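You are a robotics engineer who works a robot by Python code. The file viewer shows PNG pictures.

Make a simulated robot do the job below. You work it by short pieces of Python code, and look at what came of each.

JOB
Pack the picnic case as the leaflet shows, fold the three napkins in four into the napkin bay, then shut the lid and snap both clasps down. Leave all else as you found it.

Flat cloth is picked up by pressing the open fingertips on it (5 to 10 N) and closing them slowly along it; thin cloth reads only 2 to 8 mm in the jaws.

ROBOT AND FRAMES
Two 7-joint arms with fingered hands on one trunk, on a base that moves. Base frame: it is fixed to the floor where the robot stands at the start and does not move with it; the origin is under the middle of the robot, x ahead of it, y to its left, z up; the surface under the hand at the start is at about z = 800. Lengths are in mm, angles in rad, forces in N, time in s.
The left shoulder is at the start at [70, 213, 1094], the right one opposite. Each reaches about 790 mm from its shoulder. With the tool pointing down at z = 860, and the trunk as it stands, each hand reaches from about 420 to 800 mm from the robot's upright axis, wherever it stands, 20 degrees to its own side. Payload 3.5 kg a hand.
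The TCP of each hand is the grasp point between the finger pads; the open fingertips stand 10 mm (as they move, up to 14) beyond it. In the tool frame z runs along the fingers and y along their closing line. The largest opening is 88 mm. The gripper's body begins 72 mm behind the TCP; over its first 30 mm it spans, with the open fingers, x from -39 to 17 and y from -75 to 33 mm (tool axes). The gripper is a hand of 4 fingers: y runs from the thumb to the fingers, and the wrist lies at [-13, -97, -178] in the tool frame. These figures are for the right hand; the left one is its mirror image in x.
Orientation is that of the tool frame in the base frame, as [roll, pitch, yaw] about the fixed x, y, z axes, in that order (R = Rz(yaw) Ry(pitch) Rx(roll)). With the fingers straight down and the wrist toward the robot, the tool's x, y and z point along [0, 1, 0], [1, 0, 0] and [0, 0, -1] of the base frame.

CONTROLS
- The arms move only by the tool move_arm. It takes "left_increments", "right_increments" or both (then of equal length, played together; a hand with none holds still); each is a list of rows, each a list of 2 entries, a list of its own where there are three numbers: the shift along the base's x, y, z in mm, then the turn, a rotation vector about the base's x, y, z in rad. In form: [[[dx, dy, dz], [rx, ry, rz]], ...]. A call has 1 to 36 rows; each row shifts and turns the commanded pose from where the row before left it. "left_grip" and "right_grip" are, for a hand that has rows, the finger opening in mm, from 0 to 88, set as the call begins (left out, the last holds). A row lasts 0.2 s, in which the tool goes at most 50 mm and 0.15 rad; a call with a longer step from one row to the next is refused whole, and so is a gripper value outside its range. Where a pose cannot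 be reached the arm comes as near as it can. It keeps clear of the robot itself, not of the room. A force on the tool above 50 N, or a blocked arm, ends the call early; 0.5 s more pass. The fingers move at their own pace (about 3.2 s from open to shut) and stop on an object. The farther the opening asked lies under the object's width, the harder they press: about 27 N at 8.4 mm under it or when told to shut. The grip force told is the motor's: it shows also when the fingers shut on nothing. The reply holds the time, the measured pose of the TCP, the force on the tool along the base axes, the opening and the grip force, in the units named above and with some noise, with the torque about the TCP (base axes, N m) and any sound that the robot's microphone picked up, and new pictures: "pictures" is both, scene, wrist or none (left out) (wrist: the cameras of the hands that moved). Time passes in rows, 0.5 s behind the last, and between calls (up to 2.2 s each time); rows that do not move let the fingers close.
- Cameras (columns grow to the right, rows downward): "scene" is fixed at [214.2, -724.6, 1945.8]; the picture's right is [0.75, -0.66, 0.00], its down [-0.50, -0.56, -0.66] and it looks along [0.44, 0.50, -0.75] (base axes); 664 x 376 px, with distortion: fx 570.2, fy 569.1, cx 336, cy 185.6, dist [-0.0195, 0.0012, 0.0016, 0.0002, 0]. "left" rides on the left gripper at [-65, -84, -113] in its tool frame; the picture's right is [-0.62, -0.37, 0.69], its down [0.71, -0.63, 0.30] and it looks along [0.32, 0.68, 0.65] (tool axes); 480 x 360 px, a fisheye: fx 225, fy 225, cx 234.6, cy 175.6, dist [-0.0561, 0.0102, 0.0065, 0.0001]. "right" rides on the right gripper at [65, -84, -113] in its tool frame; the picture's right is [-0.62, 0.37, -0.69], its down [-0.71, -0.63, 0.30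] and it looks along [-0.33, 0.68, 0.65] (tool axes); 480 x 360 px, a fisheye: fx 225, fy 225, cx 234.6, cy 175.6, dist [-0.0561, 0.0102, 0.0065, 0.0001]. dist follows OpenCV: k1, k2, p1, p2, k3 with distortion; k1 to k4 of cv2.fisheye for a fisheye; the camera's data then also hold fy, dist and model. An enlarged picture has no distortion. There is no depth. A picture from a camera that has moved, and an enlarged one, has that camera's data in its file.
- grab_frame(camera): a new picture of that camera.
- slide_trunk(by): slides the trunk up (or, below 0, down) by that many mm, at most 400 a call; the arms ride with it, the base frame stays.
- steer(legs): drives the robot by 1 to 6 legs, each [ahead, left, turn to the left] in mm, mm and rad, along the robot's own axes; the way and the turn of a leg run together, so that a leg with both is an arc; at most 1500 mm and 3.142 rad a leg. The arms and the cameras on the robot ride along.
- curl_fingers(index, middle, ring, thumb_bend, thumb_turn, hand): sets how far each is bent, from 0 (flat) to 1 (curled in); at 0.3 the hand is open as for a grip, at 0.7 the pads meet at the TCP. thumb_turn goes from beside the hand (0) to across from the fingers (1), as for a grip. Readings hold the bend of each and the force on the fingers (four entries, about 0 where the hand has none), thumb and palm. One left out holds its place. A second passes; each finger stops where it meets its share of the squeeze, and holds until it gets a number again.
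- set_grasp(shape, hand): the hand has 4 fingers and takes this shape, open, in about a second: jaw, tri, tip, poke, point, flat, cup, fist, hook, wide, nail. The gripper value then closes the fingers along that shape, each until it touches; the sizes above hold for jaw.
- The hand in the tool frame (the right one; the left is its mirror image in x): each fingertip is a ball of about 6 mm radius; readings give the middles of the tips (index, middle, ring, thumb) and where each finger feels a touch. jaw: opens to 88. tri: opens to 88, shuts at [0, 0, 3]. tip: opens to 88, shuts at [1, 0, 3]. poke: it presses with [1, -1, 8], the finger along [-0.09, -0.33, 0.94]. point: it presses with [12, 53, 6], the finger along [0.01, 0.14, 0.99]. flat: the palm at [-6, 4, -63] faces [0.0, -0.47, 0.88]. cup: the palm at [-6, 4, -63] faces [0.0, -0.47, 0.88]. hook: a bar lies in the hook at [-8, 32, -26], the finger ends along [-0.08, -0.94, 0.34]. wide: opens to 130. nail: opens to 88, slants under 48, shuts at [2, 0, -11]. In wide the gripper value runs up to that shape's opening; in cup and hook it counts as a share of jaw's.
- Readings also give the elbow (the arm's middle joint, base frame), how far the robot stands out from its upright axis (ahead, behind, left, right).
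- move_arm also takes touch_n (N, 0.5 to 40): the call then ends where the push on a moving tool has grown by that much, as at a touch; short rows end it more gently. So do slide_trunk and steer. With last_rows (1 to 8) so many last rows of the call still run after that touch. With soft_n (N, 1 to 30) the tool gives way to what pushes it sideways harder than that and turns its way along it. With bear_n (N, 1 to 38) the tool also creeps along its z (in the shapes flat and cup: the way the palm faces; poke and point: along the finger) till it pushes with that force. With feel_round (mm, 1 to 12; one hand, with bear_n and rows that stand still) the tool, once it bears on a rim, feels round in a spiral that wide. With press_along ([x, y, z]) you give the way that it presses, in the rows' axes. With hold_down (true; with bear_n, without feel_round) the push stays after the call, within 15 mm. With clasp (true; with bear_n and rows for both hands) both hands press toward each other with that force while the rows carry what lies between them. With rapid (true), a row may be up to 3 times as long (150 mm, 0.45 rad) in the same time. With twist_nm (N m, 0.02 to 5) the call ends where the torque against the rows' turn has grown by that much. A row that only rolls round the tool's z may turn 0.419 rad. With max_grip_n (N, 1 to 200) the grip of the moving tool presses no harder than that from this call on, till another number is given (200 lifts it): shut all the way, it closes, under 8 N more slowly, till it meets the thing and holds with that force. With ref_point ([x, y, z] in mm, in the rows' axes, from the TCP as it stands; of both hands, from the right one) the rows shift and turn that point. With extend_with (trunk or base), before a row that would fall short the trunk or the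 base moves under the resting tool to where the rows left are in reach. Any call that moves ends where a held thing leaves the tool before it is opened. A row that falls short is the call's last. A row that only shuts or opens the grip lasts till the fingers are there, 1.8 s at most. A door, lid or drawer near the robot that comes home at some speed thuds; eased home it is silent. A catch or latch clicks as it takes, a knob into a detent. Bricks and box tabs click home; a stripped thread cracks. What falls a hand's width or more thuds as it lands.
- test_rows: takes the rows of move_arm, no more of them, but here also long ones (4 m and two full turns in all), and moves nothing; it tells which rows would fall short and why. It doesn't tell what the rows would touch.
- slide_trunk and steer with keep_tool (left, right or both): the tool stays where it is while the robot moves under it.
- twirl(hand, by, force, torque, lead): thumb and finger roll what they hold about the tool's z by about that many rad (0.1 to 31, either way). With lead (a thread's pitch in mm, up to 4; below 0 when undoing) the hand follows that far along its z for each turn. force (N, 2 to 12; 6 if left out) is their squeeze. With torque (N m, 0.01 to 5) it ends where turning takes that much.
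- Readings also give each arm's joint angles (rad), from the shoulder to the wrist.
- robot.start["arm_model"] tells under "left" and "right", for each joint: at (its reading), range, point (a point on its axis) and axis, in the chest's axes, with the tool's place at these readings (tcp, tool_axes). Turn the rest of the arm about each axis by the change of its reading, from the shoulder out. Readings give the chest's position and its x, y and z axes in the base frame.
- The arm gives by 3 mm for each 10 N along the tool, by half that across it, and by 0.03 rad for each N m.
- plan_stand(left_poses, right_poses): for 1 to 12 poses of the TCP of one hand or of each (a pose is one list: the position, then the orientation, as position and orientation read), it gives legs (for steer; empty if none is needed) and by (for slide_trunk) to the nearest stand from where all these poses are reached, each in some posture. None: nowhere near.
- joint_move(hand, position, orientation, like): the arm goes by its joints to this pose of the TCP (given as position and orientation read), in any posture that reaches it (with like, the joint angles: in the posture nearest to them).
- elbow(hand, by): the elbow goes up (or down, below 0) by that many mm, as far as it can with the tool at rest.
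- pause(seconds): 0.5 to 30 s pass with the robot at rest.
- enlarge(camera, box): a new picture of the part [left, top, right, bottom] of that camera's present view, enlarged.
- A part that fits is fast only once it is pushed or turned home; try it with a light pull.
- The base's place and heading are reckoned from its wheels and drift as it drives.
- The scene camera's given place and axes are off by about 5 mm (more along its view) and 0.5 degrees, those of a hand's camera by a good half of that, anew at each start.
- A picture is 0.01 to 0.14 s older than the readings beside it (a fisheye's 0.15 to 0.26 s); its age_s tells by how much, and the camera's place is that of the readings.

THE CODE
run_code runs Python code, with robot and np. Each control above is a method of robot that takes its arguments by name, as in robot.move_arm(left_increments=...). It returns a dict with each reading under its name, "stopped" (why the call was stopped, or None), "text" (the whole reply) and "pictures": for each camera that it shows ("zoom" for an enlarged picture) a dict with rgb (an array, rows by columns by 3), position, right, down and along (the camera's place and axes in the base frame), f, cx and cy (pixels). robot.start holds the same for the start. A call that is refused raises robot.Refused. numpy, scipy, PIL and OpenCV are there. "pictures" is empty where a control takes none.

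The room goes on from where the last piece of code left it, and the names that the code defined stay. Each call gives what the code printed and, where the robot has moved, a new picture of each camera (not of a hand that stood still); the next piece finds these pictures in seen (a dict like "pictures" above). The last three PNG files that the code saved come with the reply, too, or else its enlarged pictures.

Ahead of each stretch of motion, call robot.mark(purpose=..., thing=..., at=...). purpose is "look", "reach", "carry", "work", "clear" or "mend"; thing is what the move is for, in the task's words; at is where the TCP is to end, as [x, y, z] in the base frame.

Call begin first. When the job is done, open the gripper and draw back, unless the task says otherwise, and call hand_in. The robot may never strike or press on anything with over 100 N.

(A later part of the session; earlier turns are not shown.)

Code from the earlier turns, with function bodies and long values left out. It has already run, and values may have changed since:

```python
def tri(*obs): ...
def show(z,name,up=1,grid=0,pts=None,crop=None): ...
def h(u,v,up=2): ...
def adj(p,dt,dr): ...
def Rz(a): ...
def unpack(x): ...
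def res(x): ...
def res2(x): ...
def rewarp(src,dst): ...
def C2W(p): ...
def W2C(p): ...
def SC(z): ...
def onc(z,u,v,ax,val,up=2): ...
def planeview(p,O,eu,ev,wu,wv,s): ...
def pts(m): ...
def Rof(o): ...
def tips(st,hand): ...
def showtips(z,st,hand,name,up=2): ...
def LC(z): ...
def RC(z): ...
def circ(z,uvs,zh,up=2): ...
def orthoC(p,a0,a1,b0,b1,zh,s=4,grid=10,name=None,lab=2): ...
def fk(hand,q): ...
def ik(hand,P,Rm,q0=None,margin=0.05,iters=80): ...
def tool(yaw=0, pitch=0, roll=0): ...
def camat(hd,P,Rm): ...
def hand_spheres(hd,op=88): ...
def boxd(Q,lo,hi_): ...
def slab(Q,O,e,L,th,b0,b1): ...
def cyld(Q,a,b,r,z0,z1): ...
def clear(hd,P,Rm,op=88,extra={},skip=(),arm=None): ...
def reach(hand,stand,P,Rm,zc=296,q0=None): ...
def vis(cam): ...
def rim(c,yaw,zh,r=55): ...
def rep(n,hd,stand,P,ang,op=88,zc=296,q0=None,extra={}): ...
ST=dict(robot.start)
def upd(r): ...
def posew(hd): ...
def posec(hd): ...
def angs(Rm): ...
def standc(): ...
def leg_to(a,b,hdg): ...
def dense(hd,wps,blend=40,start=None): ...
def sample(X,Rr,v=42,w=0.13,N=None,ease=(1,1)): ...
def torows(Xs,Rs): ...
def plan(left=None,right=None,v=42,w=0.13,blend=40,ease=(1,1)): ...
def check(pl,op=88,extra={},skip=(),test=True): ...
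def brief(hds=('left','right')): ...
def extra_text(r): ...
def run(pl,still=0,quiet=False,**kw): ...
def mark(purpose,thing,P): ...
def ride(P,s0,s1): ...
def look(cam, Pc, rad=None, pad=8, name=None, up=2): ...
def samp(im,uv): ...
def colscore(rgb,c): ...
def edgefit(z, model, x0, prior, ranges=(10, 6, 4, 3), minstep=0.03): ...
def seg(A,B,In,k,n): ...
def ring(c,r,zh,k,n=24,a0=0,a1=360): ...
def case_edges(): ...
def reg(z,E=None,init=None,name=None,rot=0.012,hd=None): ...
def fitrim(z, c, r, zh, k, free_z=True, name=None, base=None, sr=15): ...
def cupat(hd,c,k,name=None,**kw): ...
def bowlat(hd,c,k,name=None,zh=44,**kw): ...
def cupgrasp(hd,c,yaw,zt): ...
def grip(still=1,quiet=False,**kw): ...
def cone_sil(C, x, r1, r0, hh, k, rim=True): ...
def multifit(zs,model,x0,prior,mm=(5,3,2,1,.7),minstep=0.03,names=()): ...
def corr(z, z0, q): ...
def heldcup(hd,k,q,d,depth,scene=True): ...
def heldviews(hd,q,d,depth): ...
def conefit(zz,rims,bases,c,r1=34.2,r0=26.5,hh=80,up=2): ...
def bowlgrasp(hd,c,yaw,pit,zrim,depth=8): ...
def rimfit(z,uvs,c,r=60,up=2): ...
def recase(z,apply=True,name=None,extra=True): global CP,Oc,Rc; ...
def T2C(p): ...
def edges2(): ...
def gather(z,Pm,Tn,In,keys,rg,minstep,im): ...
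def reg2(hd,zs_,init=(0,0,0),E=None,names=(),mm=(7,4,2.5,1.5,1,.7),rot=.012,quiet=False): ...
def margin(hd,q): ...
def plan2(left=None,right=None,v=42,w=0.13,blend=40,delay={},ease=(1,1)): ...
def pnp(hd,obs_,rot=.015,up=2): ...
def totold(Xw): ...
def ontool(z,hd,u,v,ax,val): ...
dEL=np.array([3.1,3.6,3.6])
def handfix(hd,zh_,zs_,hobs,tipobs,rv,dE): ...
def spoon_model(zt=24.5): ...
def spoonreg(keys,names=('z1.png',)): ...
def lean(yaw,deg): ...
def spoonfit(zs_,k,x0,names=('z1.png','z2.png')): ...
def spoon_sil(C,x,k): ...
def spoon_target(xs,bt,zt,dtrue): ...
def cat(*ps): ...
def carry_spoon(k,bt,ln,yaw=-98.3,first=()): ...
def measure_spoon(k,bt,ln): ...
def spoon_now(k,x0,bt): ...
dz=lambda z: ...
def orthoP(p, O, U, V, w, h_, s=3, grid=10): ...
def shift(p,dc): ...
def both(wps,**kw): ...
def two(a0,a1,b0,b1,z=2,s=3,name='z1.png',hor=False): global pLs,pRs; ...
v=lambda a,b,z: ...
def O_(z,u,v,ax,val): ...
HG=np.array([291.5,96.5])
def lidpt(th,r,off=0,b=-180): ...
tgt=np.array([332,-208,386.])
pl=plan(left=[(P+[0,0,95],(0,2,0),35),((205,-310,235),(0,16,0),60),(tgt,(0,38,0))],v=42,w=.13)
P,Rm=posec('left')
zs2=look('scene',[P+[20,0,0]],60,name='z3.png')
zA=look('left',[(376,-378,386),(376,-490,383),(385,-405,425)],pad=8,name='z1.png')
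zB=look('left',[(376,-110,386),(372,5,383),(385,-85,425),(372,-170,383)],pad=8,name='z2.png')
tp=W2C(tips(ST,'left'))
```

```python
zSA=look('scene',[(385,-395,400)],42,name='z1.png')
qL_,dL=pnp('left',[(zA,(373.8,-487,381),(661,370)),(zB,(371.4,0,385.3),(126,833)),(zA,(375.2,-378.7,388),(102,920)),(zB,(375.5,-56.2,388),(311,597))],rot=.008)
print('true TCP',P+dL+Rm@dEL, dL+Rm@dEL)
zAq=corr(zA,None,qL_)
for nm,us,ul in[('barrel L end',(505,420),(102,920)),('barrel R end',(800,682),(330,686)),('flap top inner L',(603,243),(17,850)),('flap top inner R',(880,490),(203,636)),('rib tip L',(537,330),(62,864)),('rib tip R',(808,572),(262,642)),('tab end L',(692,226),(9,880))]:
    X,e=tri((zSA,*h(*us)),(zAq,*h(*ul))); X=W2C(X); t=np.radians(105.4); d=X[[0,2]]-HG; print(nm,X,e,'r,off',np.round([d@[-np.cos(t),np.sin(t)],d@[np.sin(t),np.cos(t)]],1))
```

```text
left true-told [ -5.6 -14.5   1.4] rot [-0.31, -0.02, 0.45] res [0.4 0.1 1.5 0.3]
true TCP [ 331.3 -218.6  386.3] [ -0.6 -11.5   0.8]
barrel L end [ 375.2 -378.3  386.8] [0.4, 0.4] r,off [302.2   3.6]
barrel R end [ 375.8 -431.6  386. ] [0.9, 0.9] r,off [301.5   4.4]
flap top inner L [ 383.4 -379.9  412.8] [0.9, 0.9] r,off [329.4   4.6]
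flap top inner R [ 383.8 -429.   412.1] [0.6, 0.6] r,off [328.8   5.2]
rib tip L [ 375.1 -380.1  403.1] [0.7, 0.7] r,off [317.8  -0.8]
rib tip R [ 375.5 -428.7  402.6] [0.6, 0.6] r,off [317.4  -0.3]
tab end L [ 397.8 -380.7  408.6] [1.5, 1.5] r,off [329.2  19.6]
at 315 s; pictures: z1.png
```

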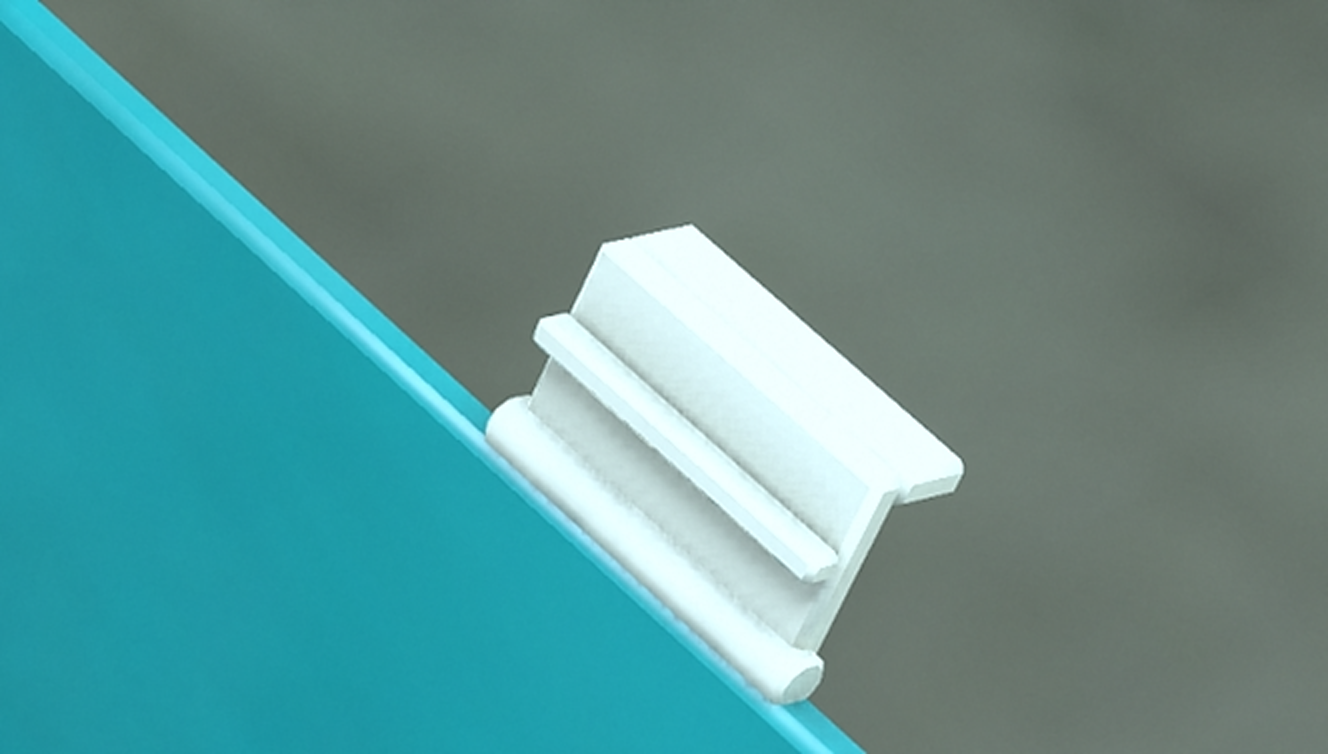

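```python
dPl=np.array([-0.6,-10.5,1.5]); T=P+dPl
for nm,uv,db in[('index tip',(750,343),-4.5),('DIP',(765,310),-11.5),('PIP',(726,252),-12.5),('MCP',(575,192),-8),('palm edge',(520,305),-10),('palm edge2',(420,350),-10),('thumb tip',(492,585),0),('thumb IP',(441,593),-8.5),('thumb MP',(340,515),0)]:
    X=onc(zs2,*uv,1,T[1]+db); d=X-T; print(nm,np.round(d[[0,2]],1),'tool y,z',np.round((d@Rm)[1:],1))
print(tp-P)
```

```text
index tip [22.8 19.2] tool y,z [29.8 -1.1]
DIP [19.  32.4] tool y,z [ 34.9 -13.8]
PIP [ 8.4 49.3] tool y,z [ 36.9 -33.7]
MCP [-20.4  69.9] tool y,z [ 26.9 -67.6]
palm edge [-30.8  53. ] tool y,z [  8.3 -60.7]
palm edge2 [-50.1  51.9] tool y,z [ -7.6 -71.7]
thumb tip [-23.1 -16.3] tool y,z [-28.3  -1.4]
thumb IP [-40.4  -4.1] tool y,z [-34.4 -21.6]
thumb MP [-56.   13.3] tool y,z [-36.  -44.9]
[[ 23.6  -4.4  15.4]
 [ 24.4   9.5  15.7]
 [ 22.3  22.9  16.8]
 [-20.9  -0.2 -20.1]]
at 315 s; pictures: none, as the robot has not moved
```

```python
HG=np.array([293.6,95.3])
pl=plan(left=[((375,-207,390),(0,28,0),10),((369,-207,355),(0,28,0))],v=12,w=.08)
check(pl,45,skip=('lid',))
mark('reach','lid',(369,-207,355))
r=run(pl,touch_n=4)
P,Rm=posec('left')
zs2=look('scene',[P+[0,-10,15]],60,name='z3.png'); zl=look('left',[P+[0,0,5]],60,name='z2.png')
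```

```text
left rows 8 ikerr 0 [2.26, 0.11, 0.38, 0.81, 0.31, -0.29, -0.35] {'leaf': (127, 4, 8), 'back': (239, 0, 8), 'div': (292, 0, 8), 'front': (316, 26, 5)}
every row is in reach
left fingertips at the last pose, as now bent (base frame): [[987.0, -143.0, 1164.0], [990.0, -129.0, 1164.0], [991.0, -115.0, 1167.0], [938.0, -129.0, 1137.0]]
>> left joints allow a turn about the tool's z of: [0.698, -0.698]
left P [ 368.9 -207.8  354.5] ang [ 0.  28.4 -0.2] w 45.1 gf 0.0 F [-0.8 -0.5 -0.8] ff [0.1, 0.1, 0.0, 0.0, 0.1, 0.1] q [2.3, 0.12, 0.37, 0.88, 0.3, -0.25, -0.34]
t 319.4 stopped None stand [-403.7 -401.5   -0.1] chest z 1096.5
at 319 s; pictures: scene, left, z3.png, z2.png
```

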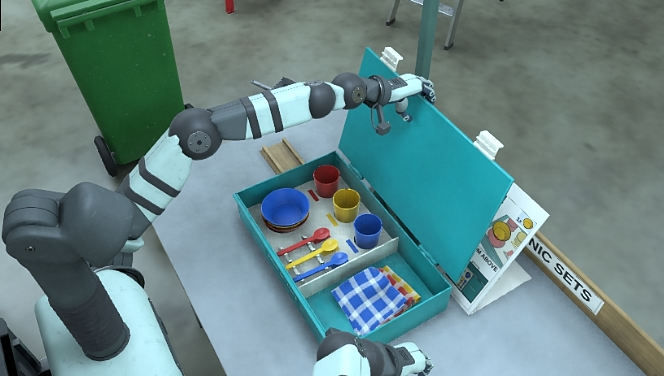

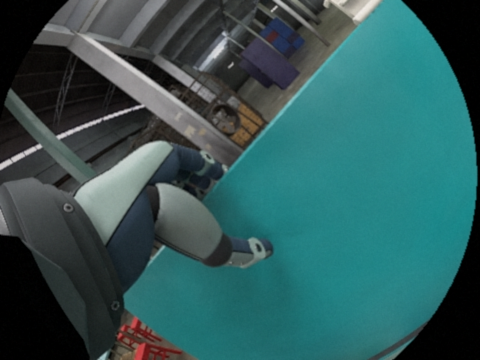

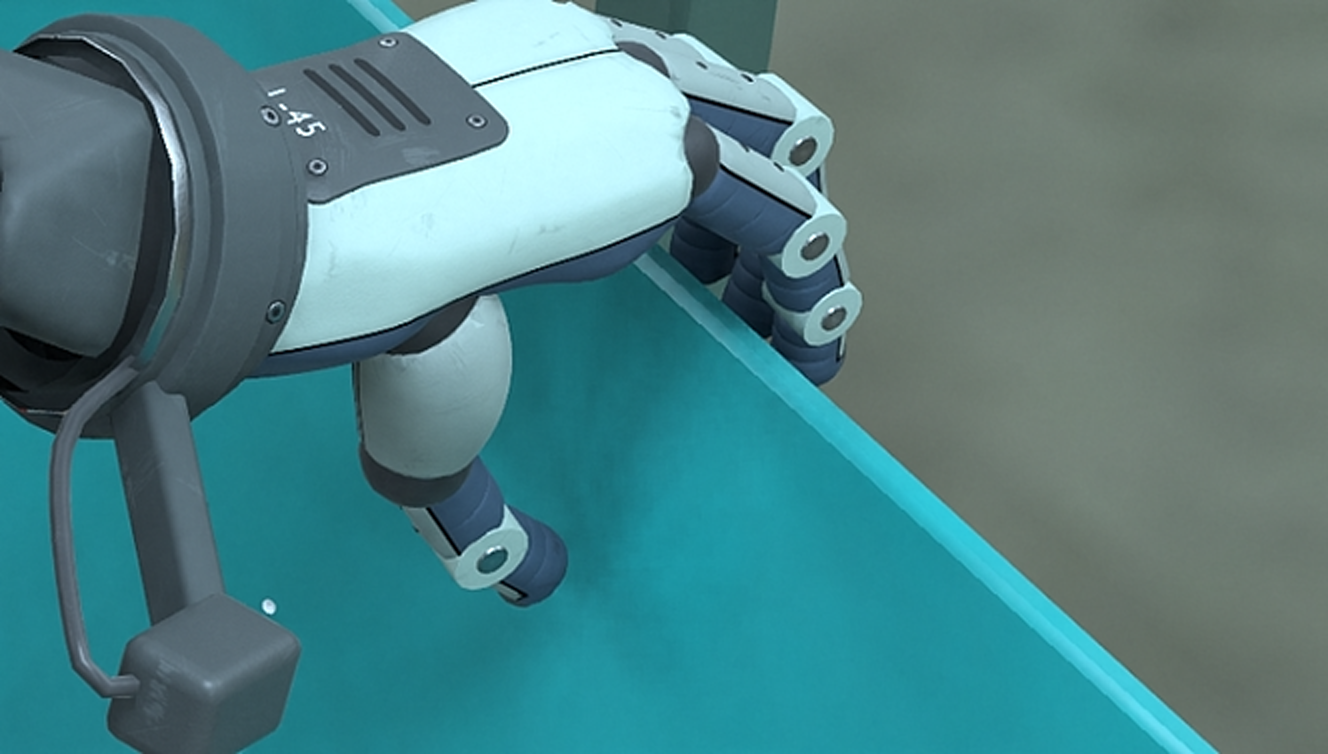

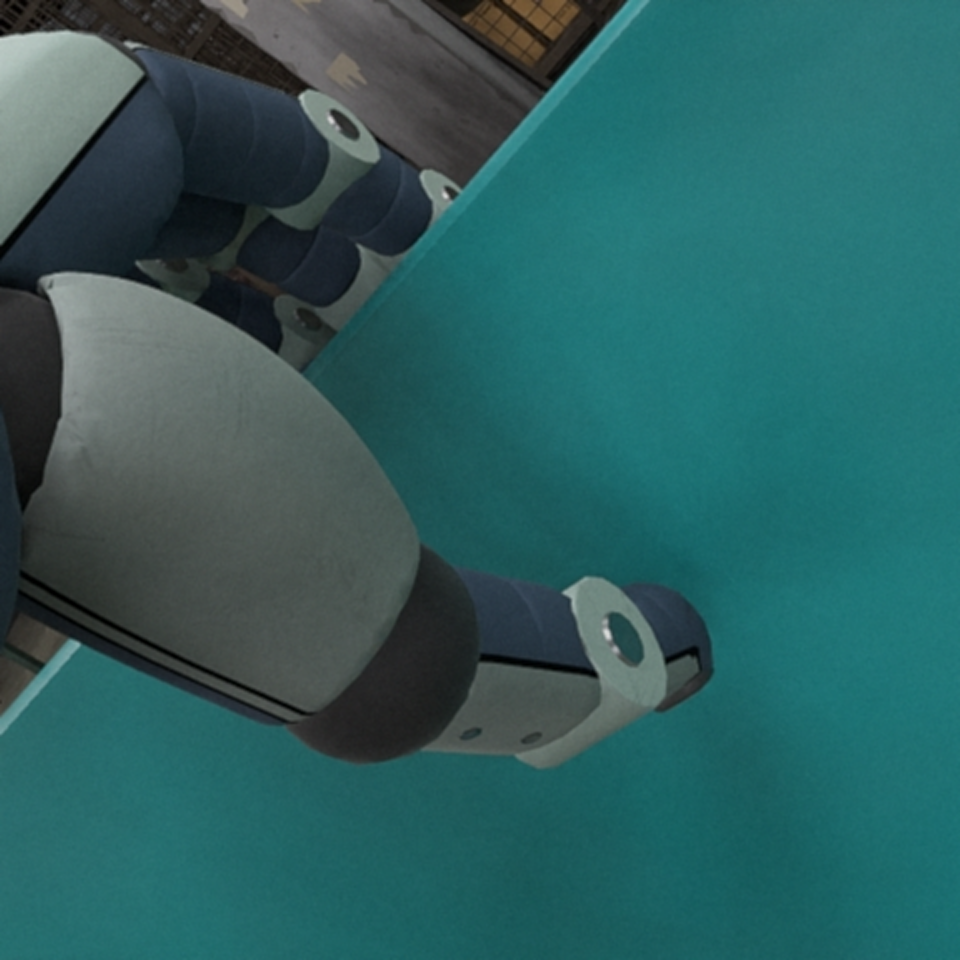

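```python
print(W2C(np.array([0,0,798.])))
s0=standc()
mark('work','lid',(219,-207,355))
r=upd(robot.steer(legs=[leg_to(s0[0]-150,s0[1],s0[2])],touch_n=7)); extra_text(r); brief()
P,Rm=posec('left')
zs2=look('scene',[P+[0,-10,15]],70,name='z3.png'); zl=look('left',[P+[0,0,5]],60,name='z2.png')
```

```text
[-601.2 -252.6   -0.3]
>> left_touch: [[-8.7, 29.9, 10.3], -, -, -]
left P [ 219.5 -207.7  354.8] ang [ 0.1 28.4 -0.2] w 45.1 gf 0.0 F [-2.2 -0.4  0.7] ff [1.9, 0.0, 0.1, 0.0, 0.0, 0.0] q [2.3, 0.12, 0.37, 0.87, 0.3, -0.25, -0.34]
right P [ -87. -603.  165.] ang [ 0.2 -0.1  0.1] w 49.2 gf 0.1 F [-0.3  0.4 -0.4] ff [0.0, 0.0, 0.1, 0.2, 0.0, 0.1] q [2.6, 0.69, 0.71, 2.25, 0.91, 0.13, -0.18]
t 326.7 stopped None stand [-553.4 -399.6    0.2] chest z 1096.4
at 327 s; pictures: scene, right, left, z3.png, z2.png
```

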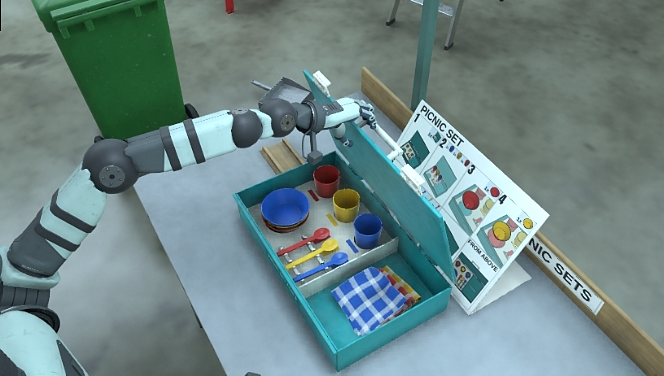

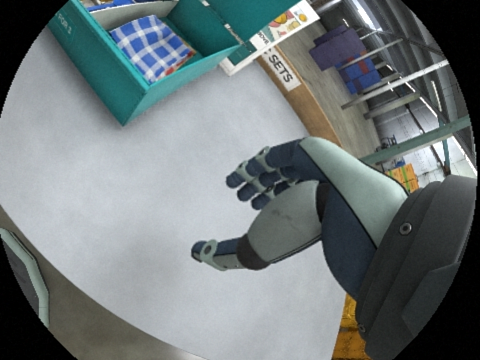

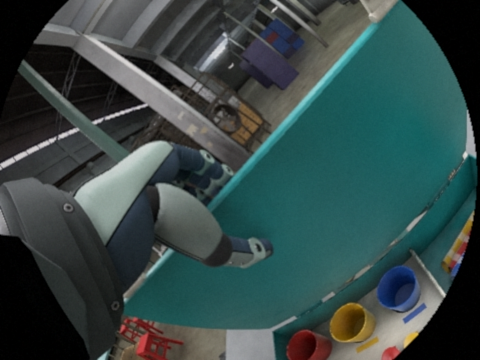

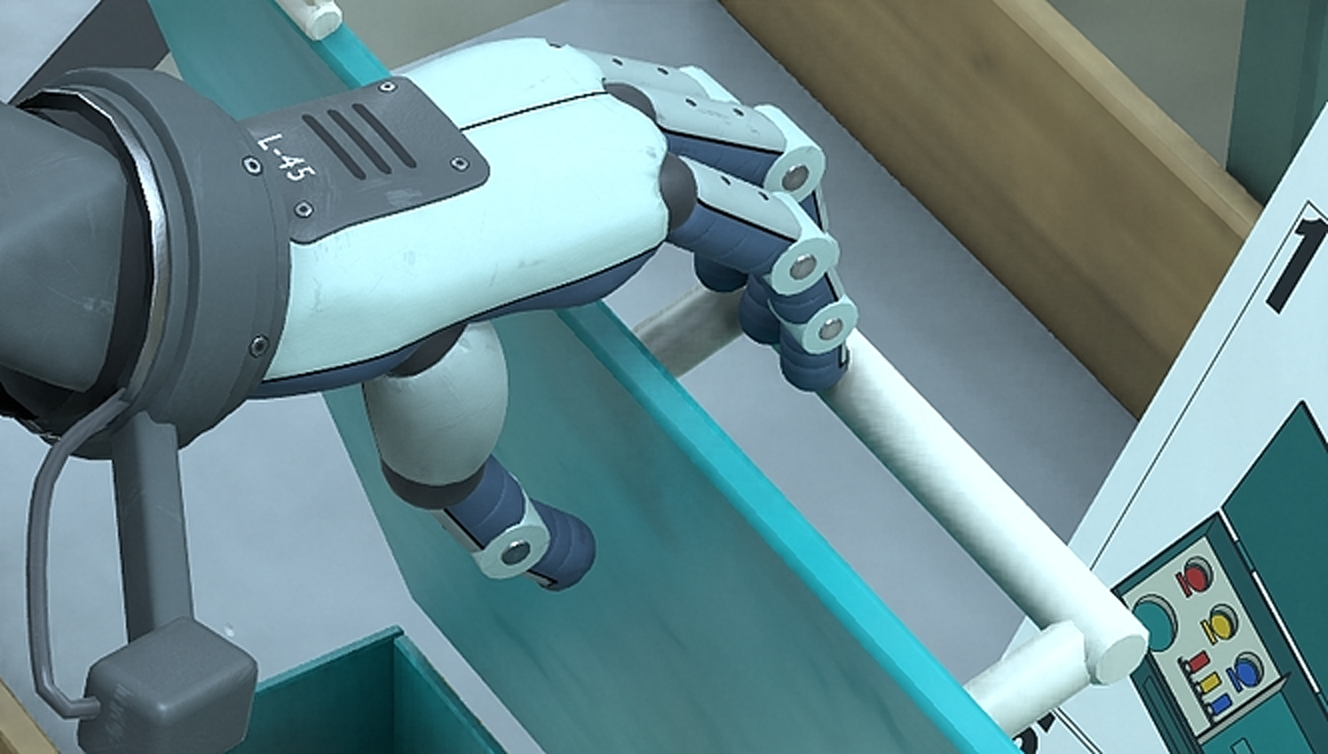

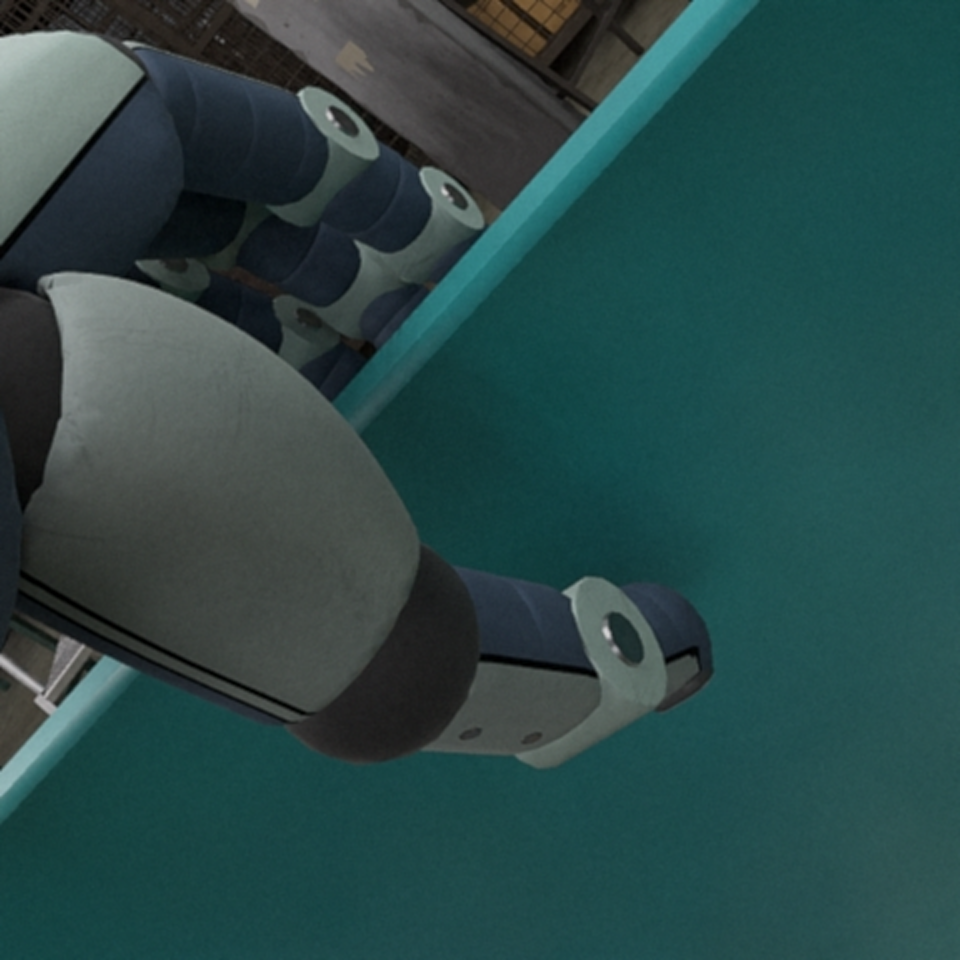

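```python
zH=look('scene',[(250,-250,350)],100,name='z1.png'); zF=look('scene',[(230,-440,370)],70,name='z2.png'); zG=look('scene',[(220,-60,380)],70,name='z3.png')
print(r['text'])
```

```text
t: 326.7
left_position: [815.1, -105.6, 1153.1]
left_orientation: [2.646, 0.003, 1.388]
left_wrist_force: [-2.2, 0.0, 0.7]
left_wrist_torque: [-0.01, -0.23, 0.01]
left_width: 45.1
left_gripper_force: 0.0
left_shape: jaw
left_bend: [0.5, 0.49, 0.5, 0.51, 1.0]
left_finger forces: [1.9, 0.0, 0.1, 0.0, 0.0, 0.0]
left_fingertips: [[-4.4, 28.1, 2.4], [9.5, 28.9, 2.6], [22.9, 27.9, 0.5], [-0.2, -28.9, 3.0]]
left_touch: [[-8.7, 29.9, 10.3], -, -, -]
left_joint angles: [2.297, 0.119, 0.372, 0.874, 0.298, -0.25, -0.335]
left_elbow: [366.1, 21.0, 1272.1]
right_position: [441.7, -438.3, 963.3]
right_orientation: [-3.14, -0.002, 1.391]
right_wrist_force: [-0.2, 0.4, -0.4]
right_wrist_torque: [-0.05, -0.07, -0.02]
right_width: 49.2
right_gripper_force: 0.1
right_shape: jaw
right_bend: [0.47, 0.48, 0.47, 0.48, 1.0]
right_finger forces: [0.0, 0.0, 0.1, 0.2, 0.0, 0.1]
right_fingertips: [[4.7, 31.1, 3.7], [-9.9, 30.4, 4.8], [-23.7, 32.2, 0.0], [-0.2, -31.2, 3.3]]
right_joint angles: [2.595, 0.688, 0.71, 2.253, 0.908, 0.127, -0.18]
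right_elbow: [160.0, -574.1, 1290.1]
trunk travel left (down, up): [-660.0, 180.0]
robot x, y, heading: [20.2, -153.2, -0.18]
stands out: [810.0, 260.0, 300.0, 460.0]
chest position: [22.6, -156.9, 1096.4]
chest axes: [[0.9832, -0.1824, -0.0026], [0.1824, 0.9832, 0.0006], [0.0024, -0.001, 1.0]]
at 327 s; pictures: z1.png, z2.png, z3.png
```

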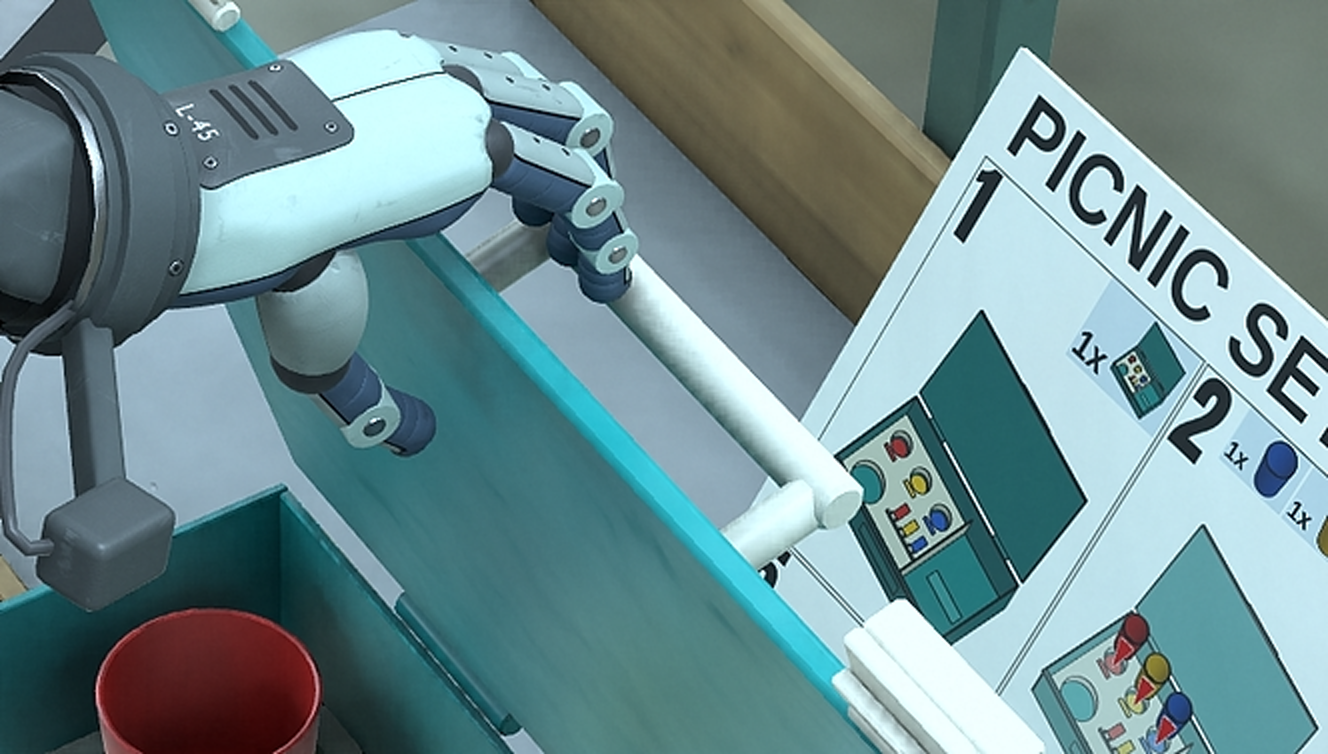

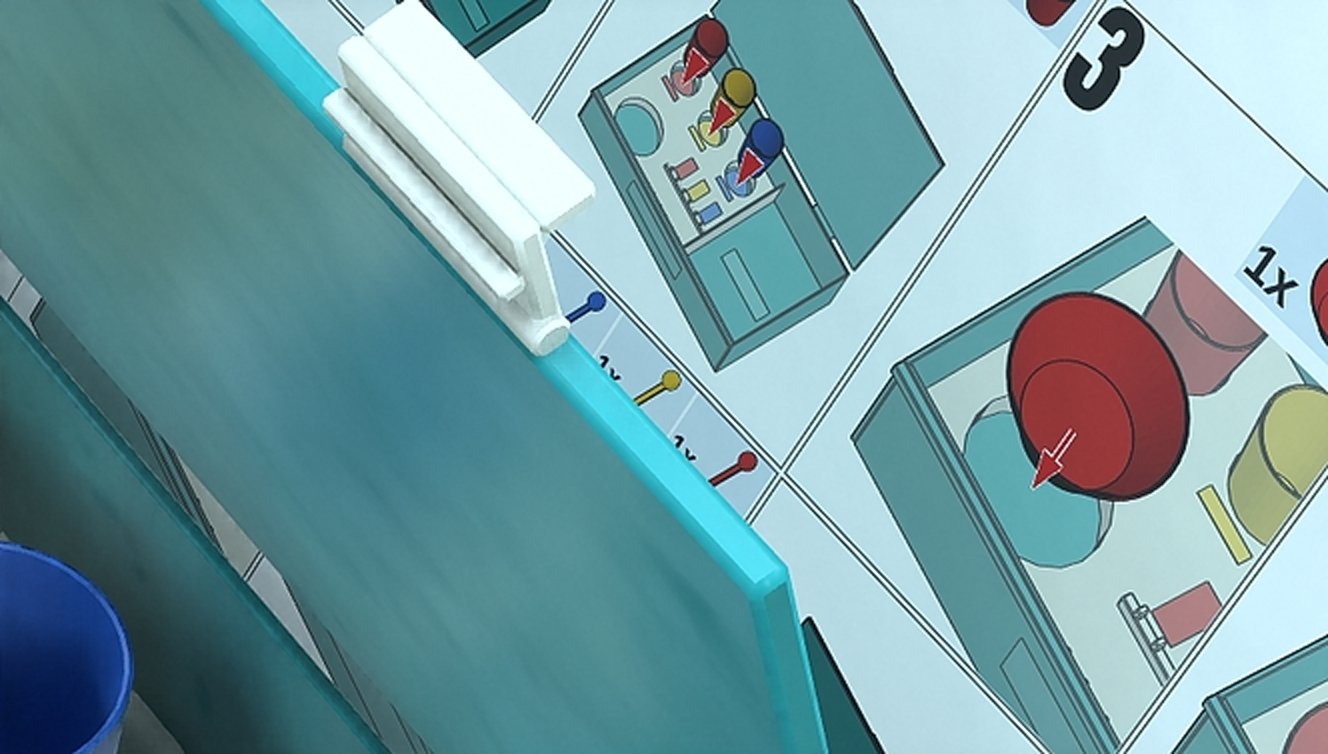

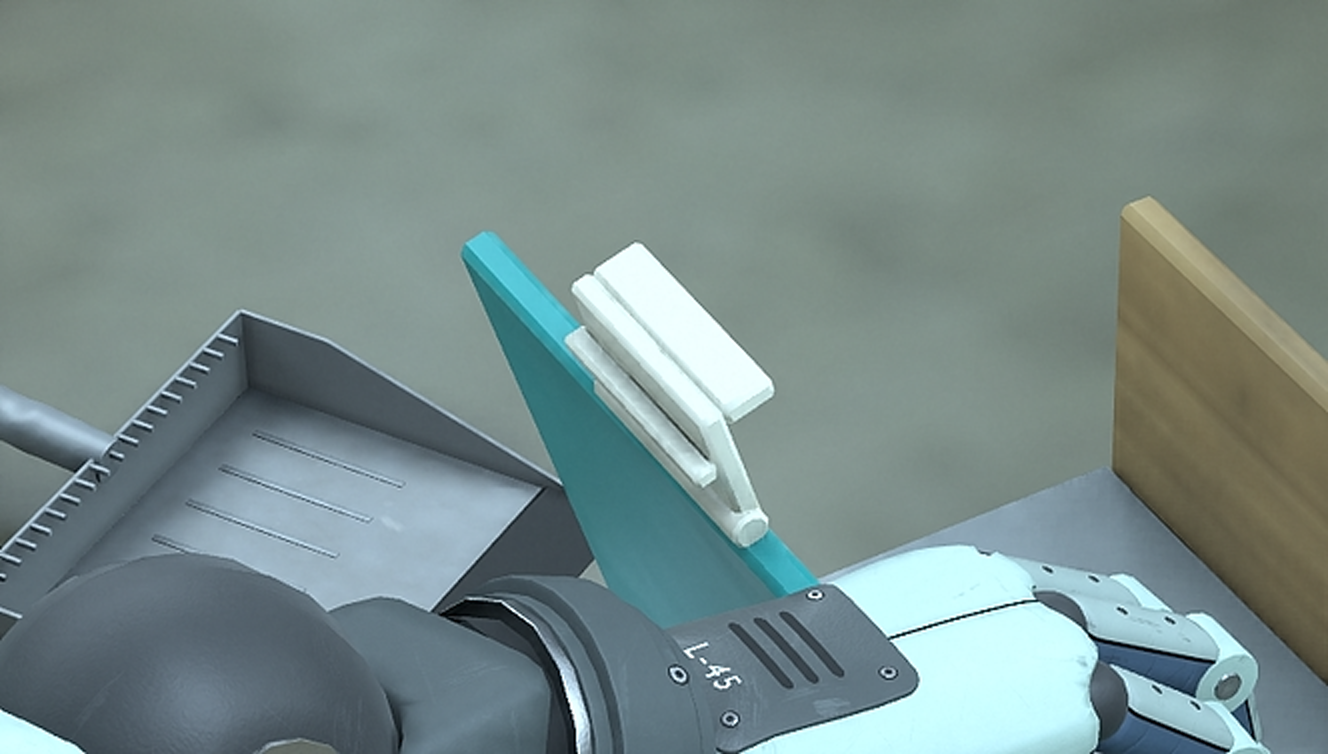

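```python
print(HG)
print(ST.keys())
r=robot.grab_frame(camera='scene')
from PIL import Image
Image.fromarray(r['pictures']['scene']['rgb']).resize((1328,752),Image.LANCZOS).save('sc.png')
r=robot.grab_frame(camera='left')
Image.fromarray(r['pictures']['left']['rgb']).resize((960,720),Image.LANCZOS).save('lf.png')
r=robot.grab_frame(camera='right')
Image.fromarray(r['pictures']['right']['rgb']).resize((960,720),Image.LANCZOS).save('rt.png')
print(r['text'])
```

```text
[293.6  95.3]
dict_keys(['stopped', 'text', 't', 'left_position', 'left_orientation', 'left_wrist_force', 'left_wrist_torque', 'left_width', 'left_gripper_force', 'left_shape', 'left_bend', 'left_finger forces', 'left_fingertips', 'left_joint angles', 'left_elbow', 'right_position', 'right_orientation', 'right_wrist_force', 'right_wrist_torque', 'right_width', 'right_gripper_force', 'right_shape', 'right_bend', 'right_finger forces', 'right_fingertips', 'right_joint angles', 'right_elbow', 'trunk travel left (down, up)', 'robot x, y, heading', 'stands out', 'chest position', 'chest axes', 'pictures', 'arm_model', "right joints allow a turn about the tool's z of", "left joints allow a turn about the tool's z of", 'left_mean force', 'left_touch', 'right_mean force', 'right_touch', 'stopped in row 8 (left hand)', 'stopped in row 8 (right hand)', 'stopped in row 9 (left hand)', 'stopped in row 9 (right hand)', 'stopped in row 7 (left hand)', 'stopped in row 4 (left hand)'])
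taken
at 327 s; pictures: sc.png, lf.png, rt.png
```

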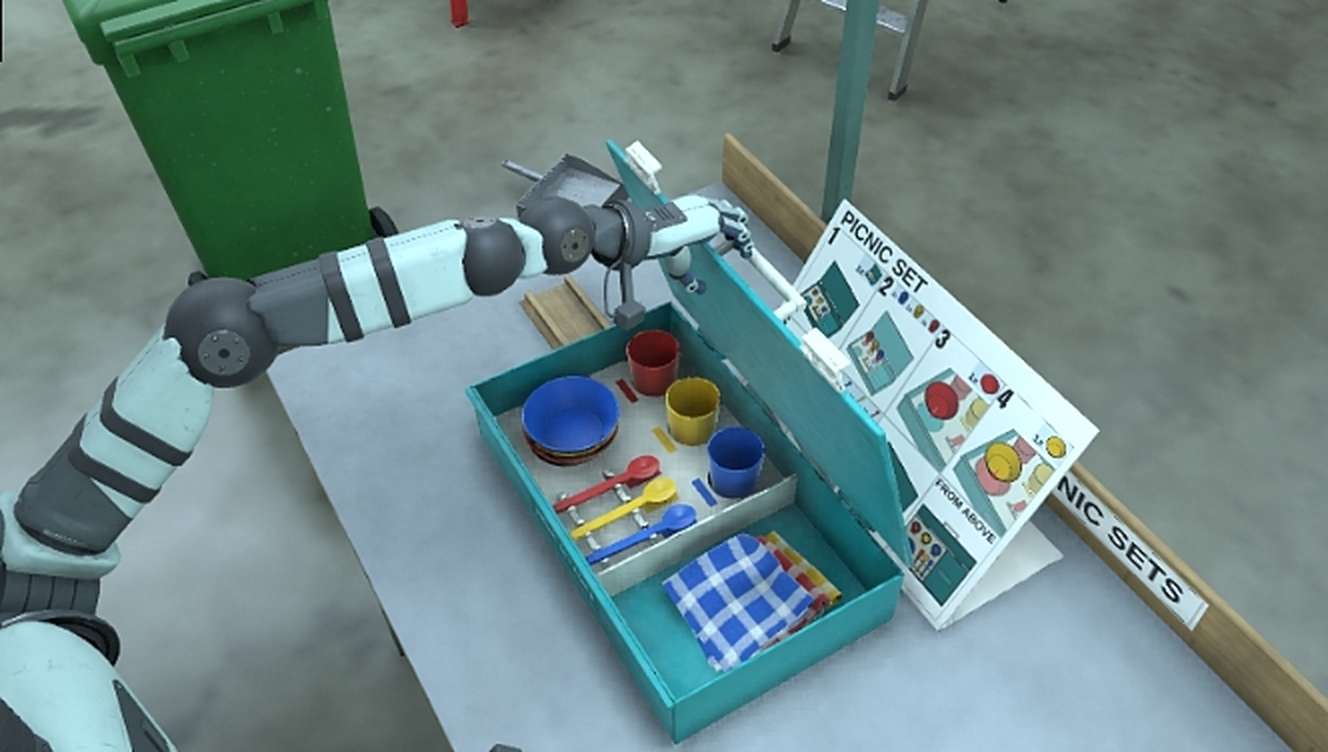

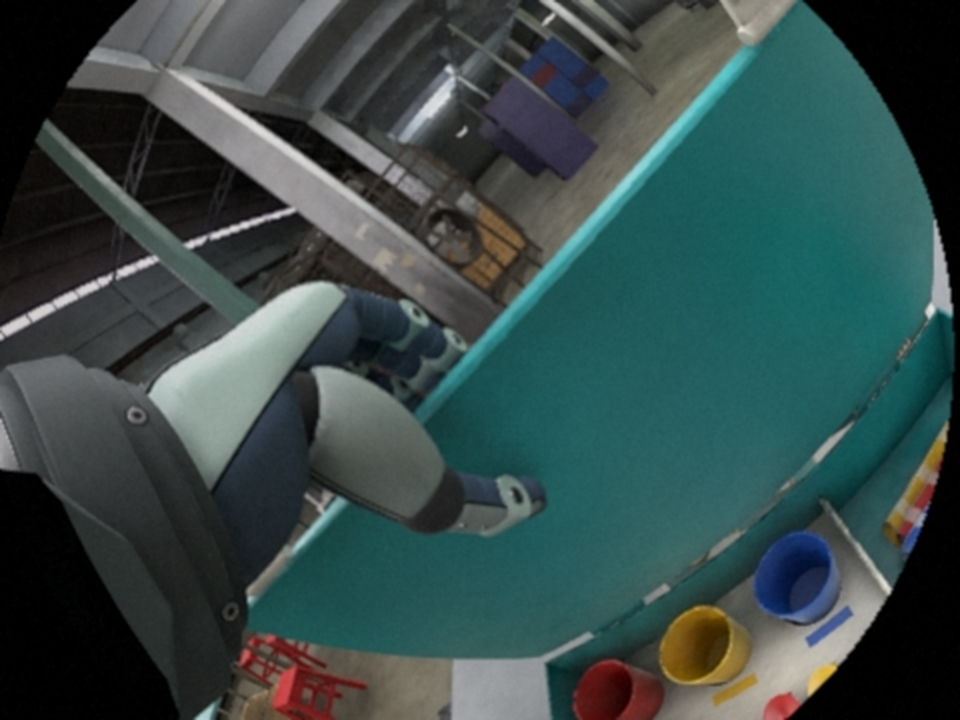

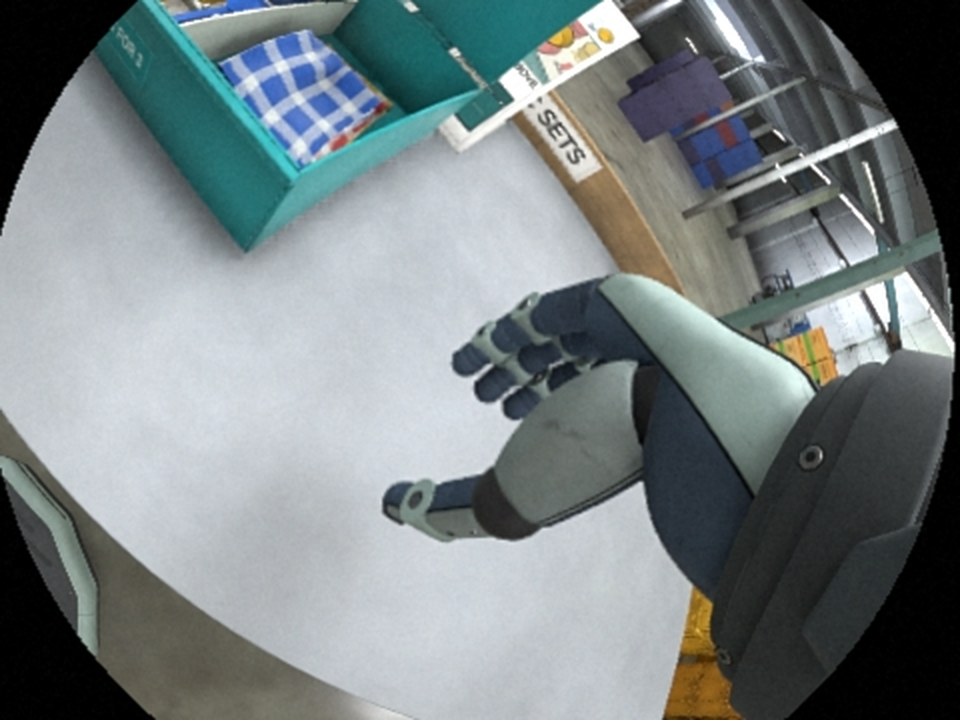

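```python
np.set_printoptions(precision=1,suppress=True)
for nm,z,uv,b in [('R inner',zF,(760,592),-487),('R outer',zF,(790,572),-487),('L inner',zG,(463,252),0),('L outer',zG,(492,232),0)]:
    p=onc(z,*uv,1,b); d=p[[0,2]]-HG
    print(nm,p,'r',np.hypot(*d).round(1),'th',np.degrees(np.arctan2(d[1],-d[0])).round(1))
brief()
print('tips',np.array([W2C(t) for t in tips(ST,'left')]))
zH2=look('scene',[[260,-170,400],[290,-320,370],[200,-200,330],[220,-320,390]],pad=10,name='zH2.png')
zF2=look('scene',[[215,-487,385],[230,-370,420]],pad=14,name='zF2.png')
zG2=look('scene',[[215,0,385],[230,-120,420]],pad=14,name='zG2.png')
```

```text
R inner [ 208.6 -487.   378.5] r 295.7 th 73.3
R outer [ 214.3 -487.   379.9] r 295.4 th 74.4
L inner [206.2   0.  381.3] r 299.1 th 73.0
L outer [212.9   0.  383.6] r 299.4 th 74.4
left P [ 219.5 -207.7  354.8] ang [ 0.1 28.4 -0.2] w 45.1 gf 0.0 F [-2.2 -0.4  0.7] ff [1.9, 0.0, 0.1, 0.0, 0.0, 0.0] q [2.3, 0.12, 0.37, 0.87, 0.3, -0.25, -0.34]
right P [ -87. -603.  165.] ang [ 0.2 -0.1  0.1] w 49.2 gf 0.1 F [-0.3  0.4 -0.4] ff [0.0, 0.0, 0.1, 0.2, 0.0, 0.1] q [2.6, 0.69, 0.71, 2.25, 0.91, 0.13, -0.18]
t 326.7 stopped None stand [-553.4 -399.6    0.2] chest z 1096.4
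tips [[ 245.3 -212.1  366.1]
 [ 246.1 -198.2  366.2]
 [ 244.2 -184.8  367.6]
 [ 195.5 -208.   338.4]]
at 327 s; pictures: zH2.png, zF2.png, zG2.png
```

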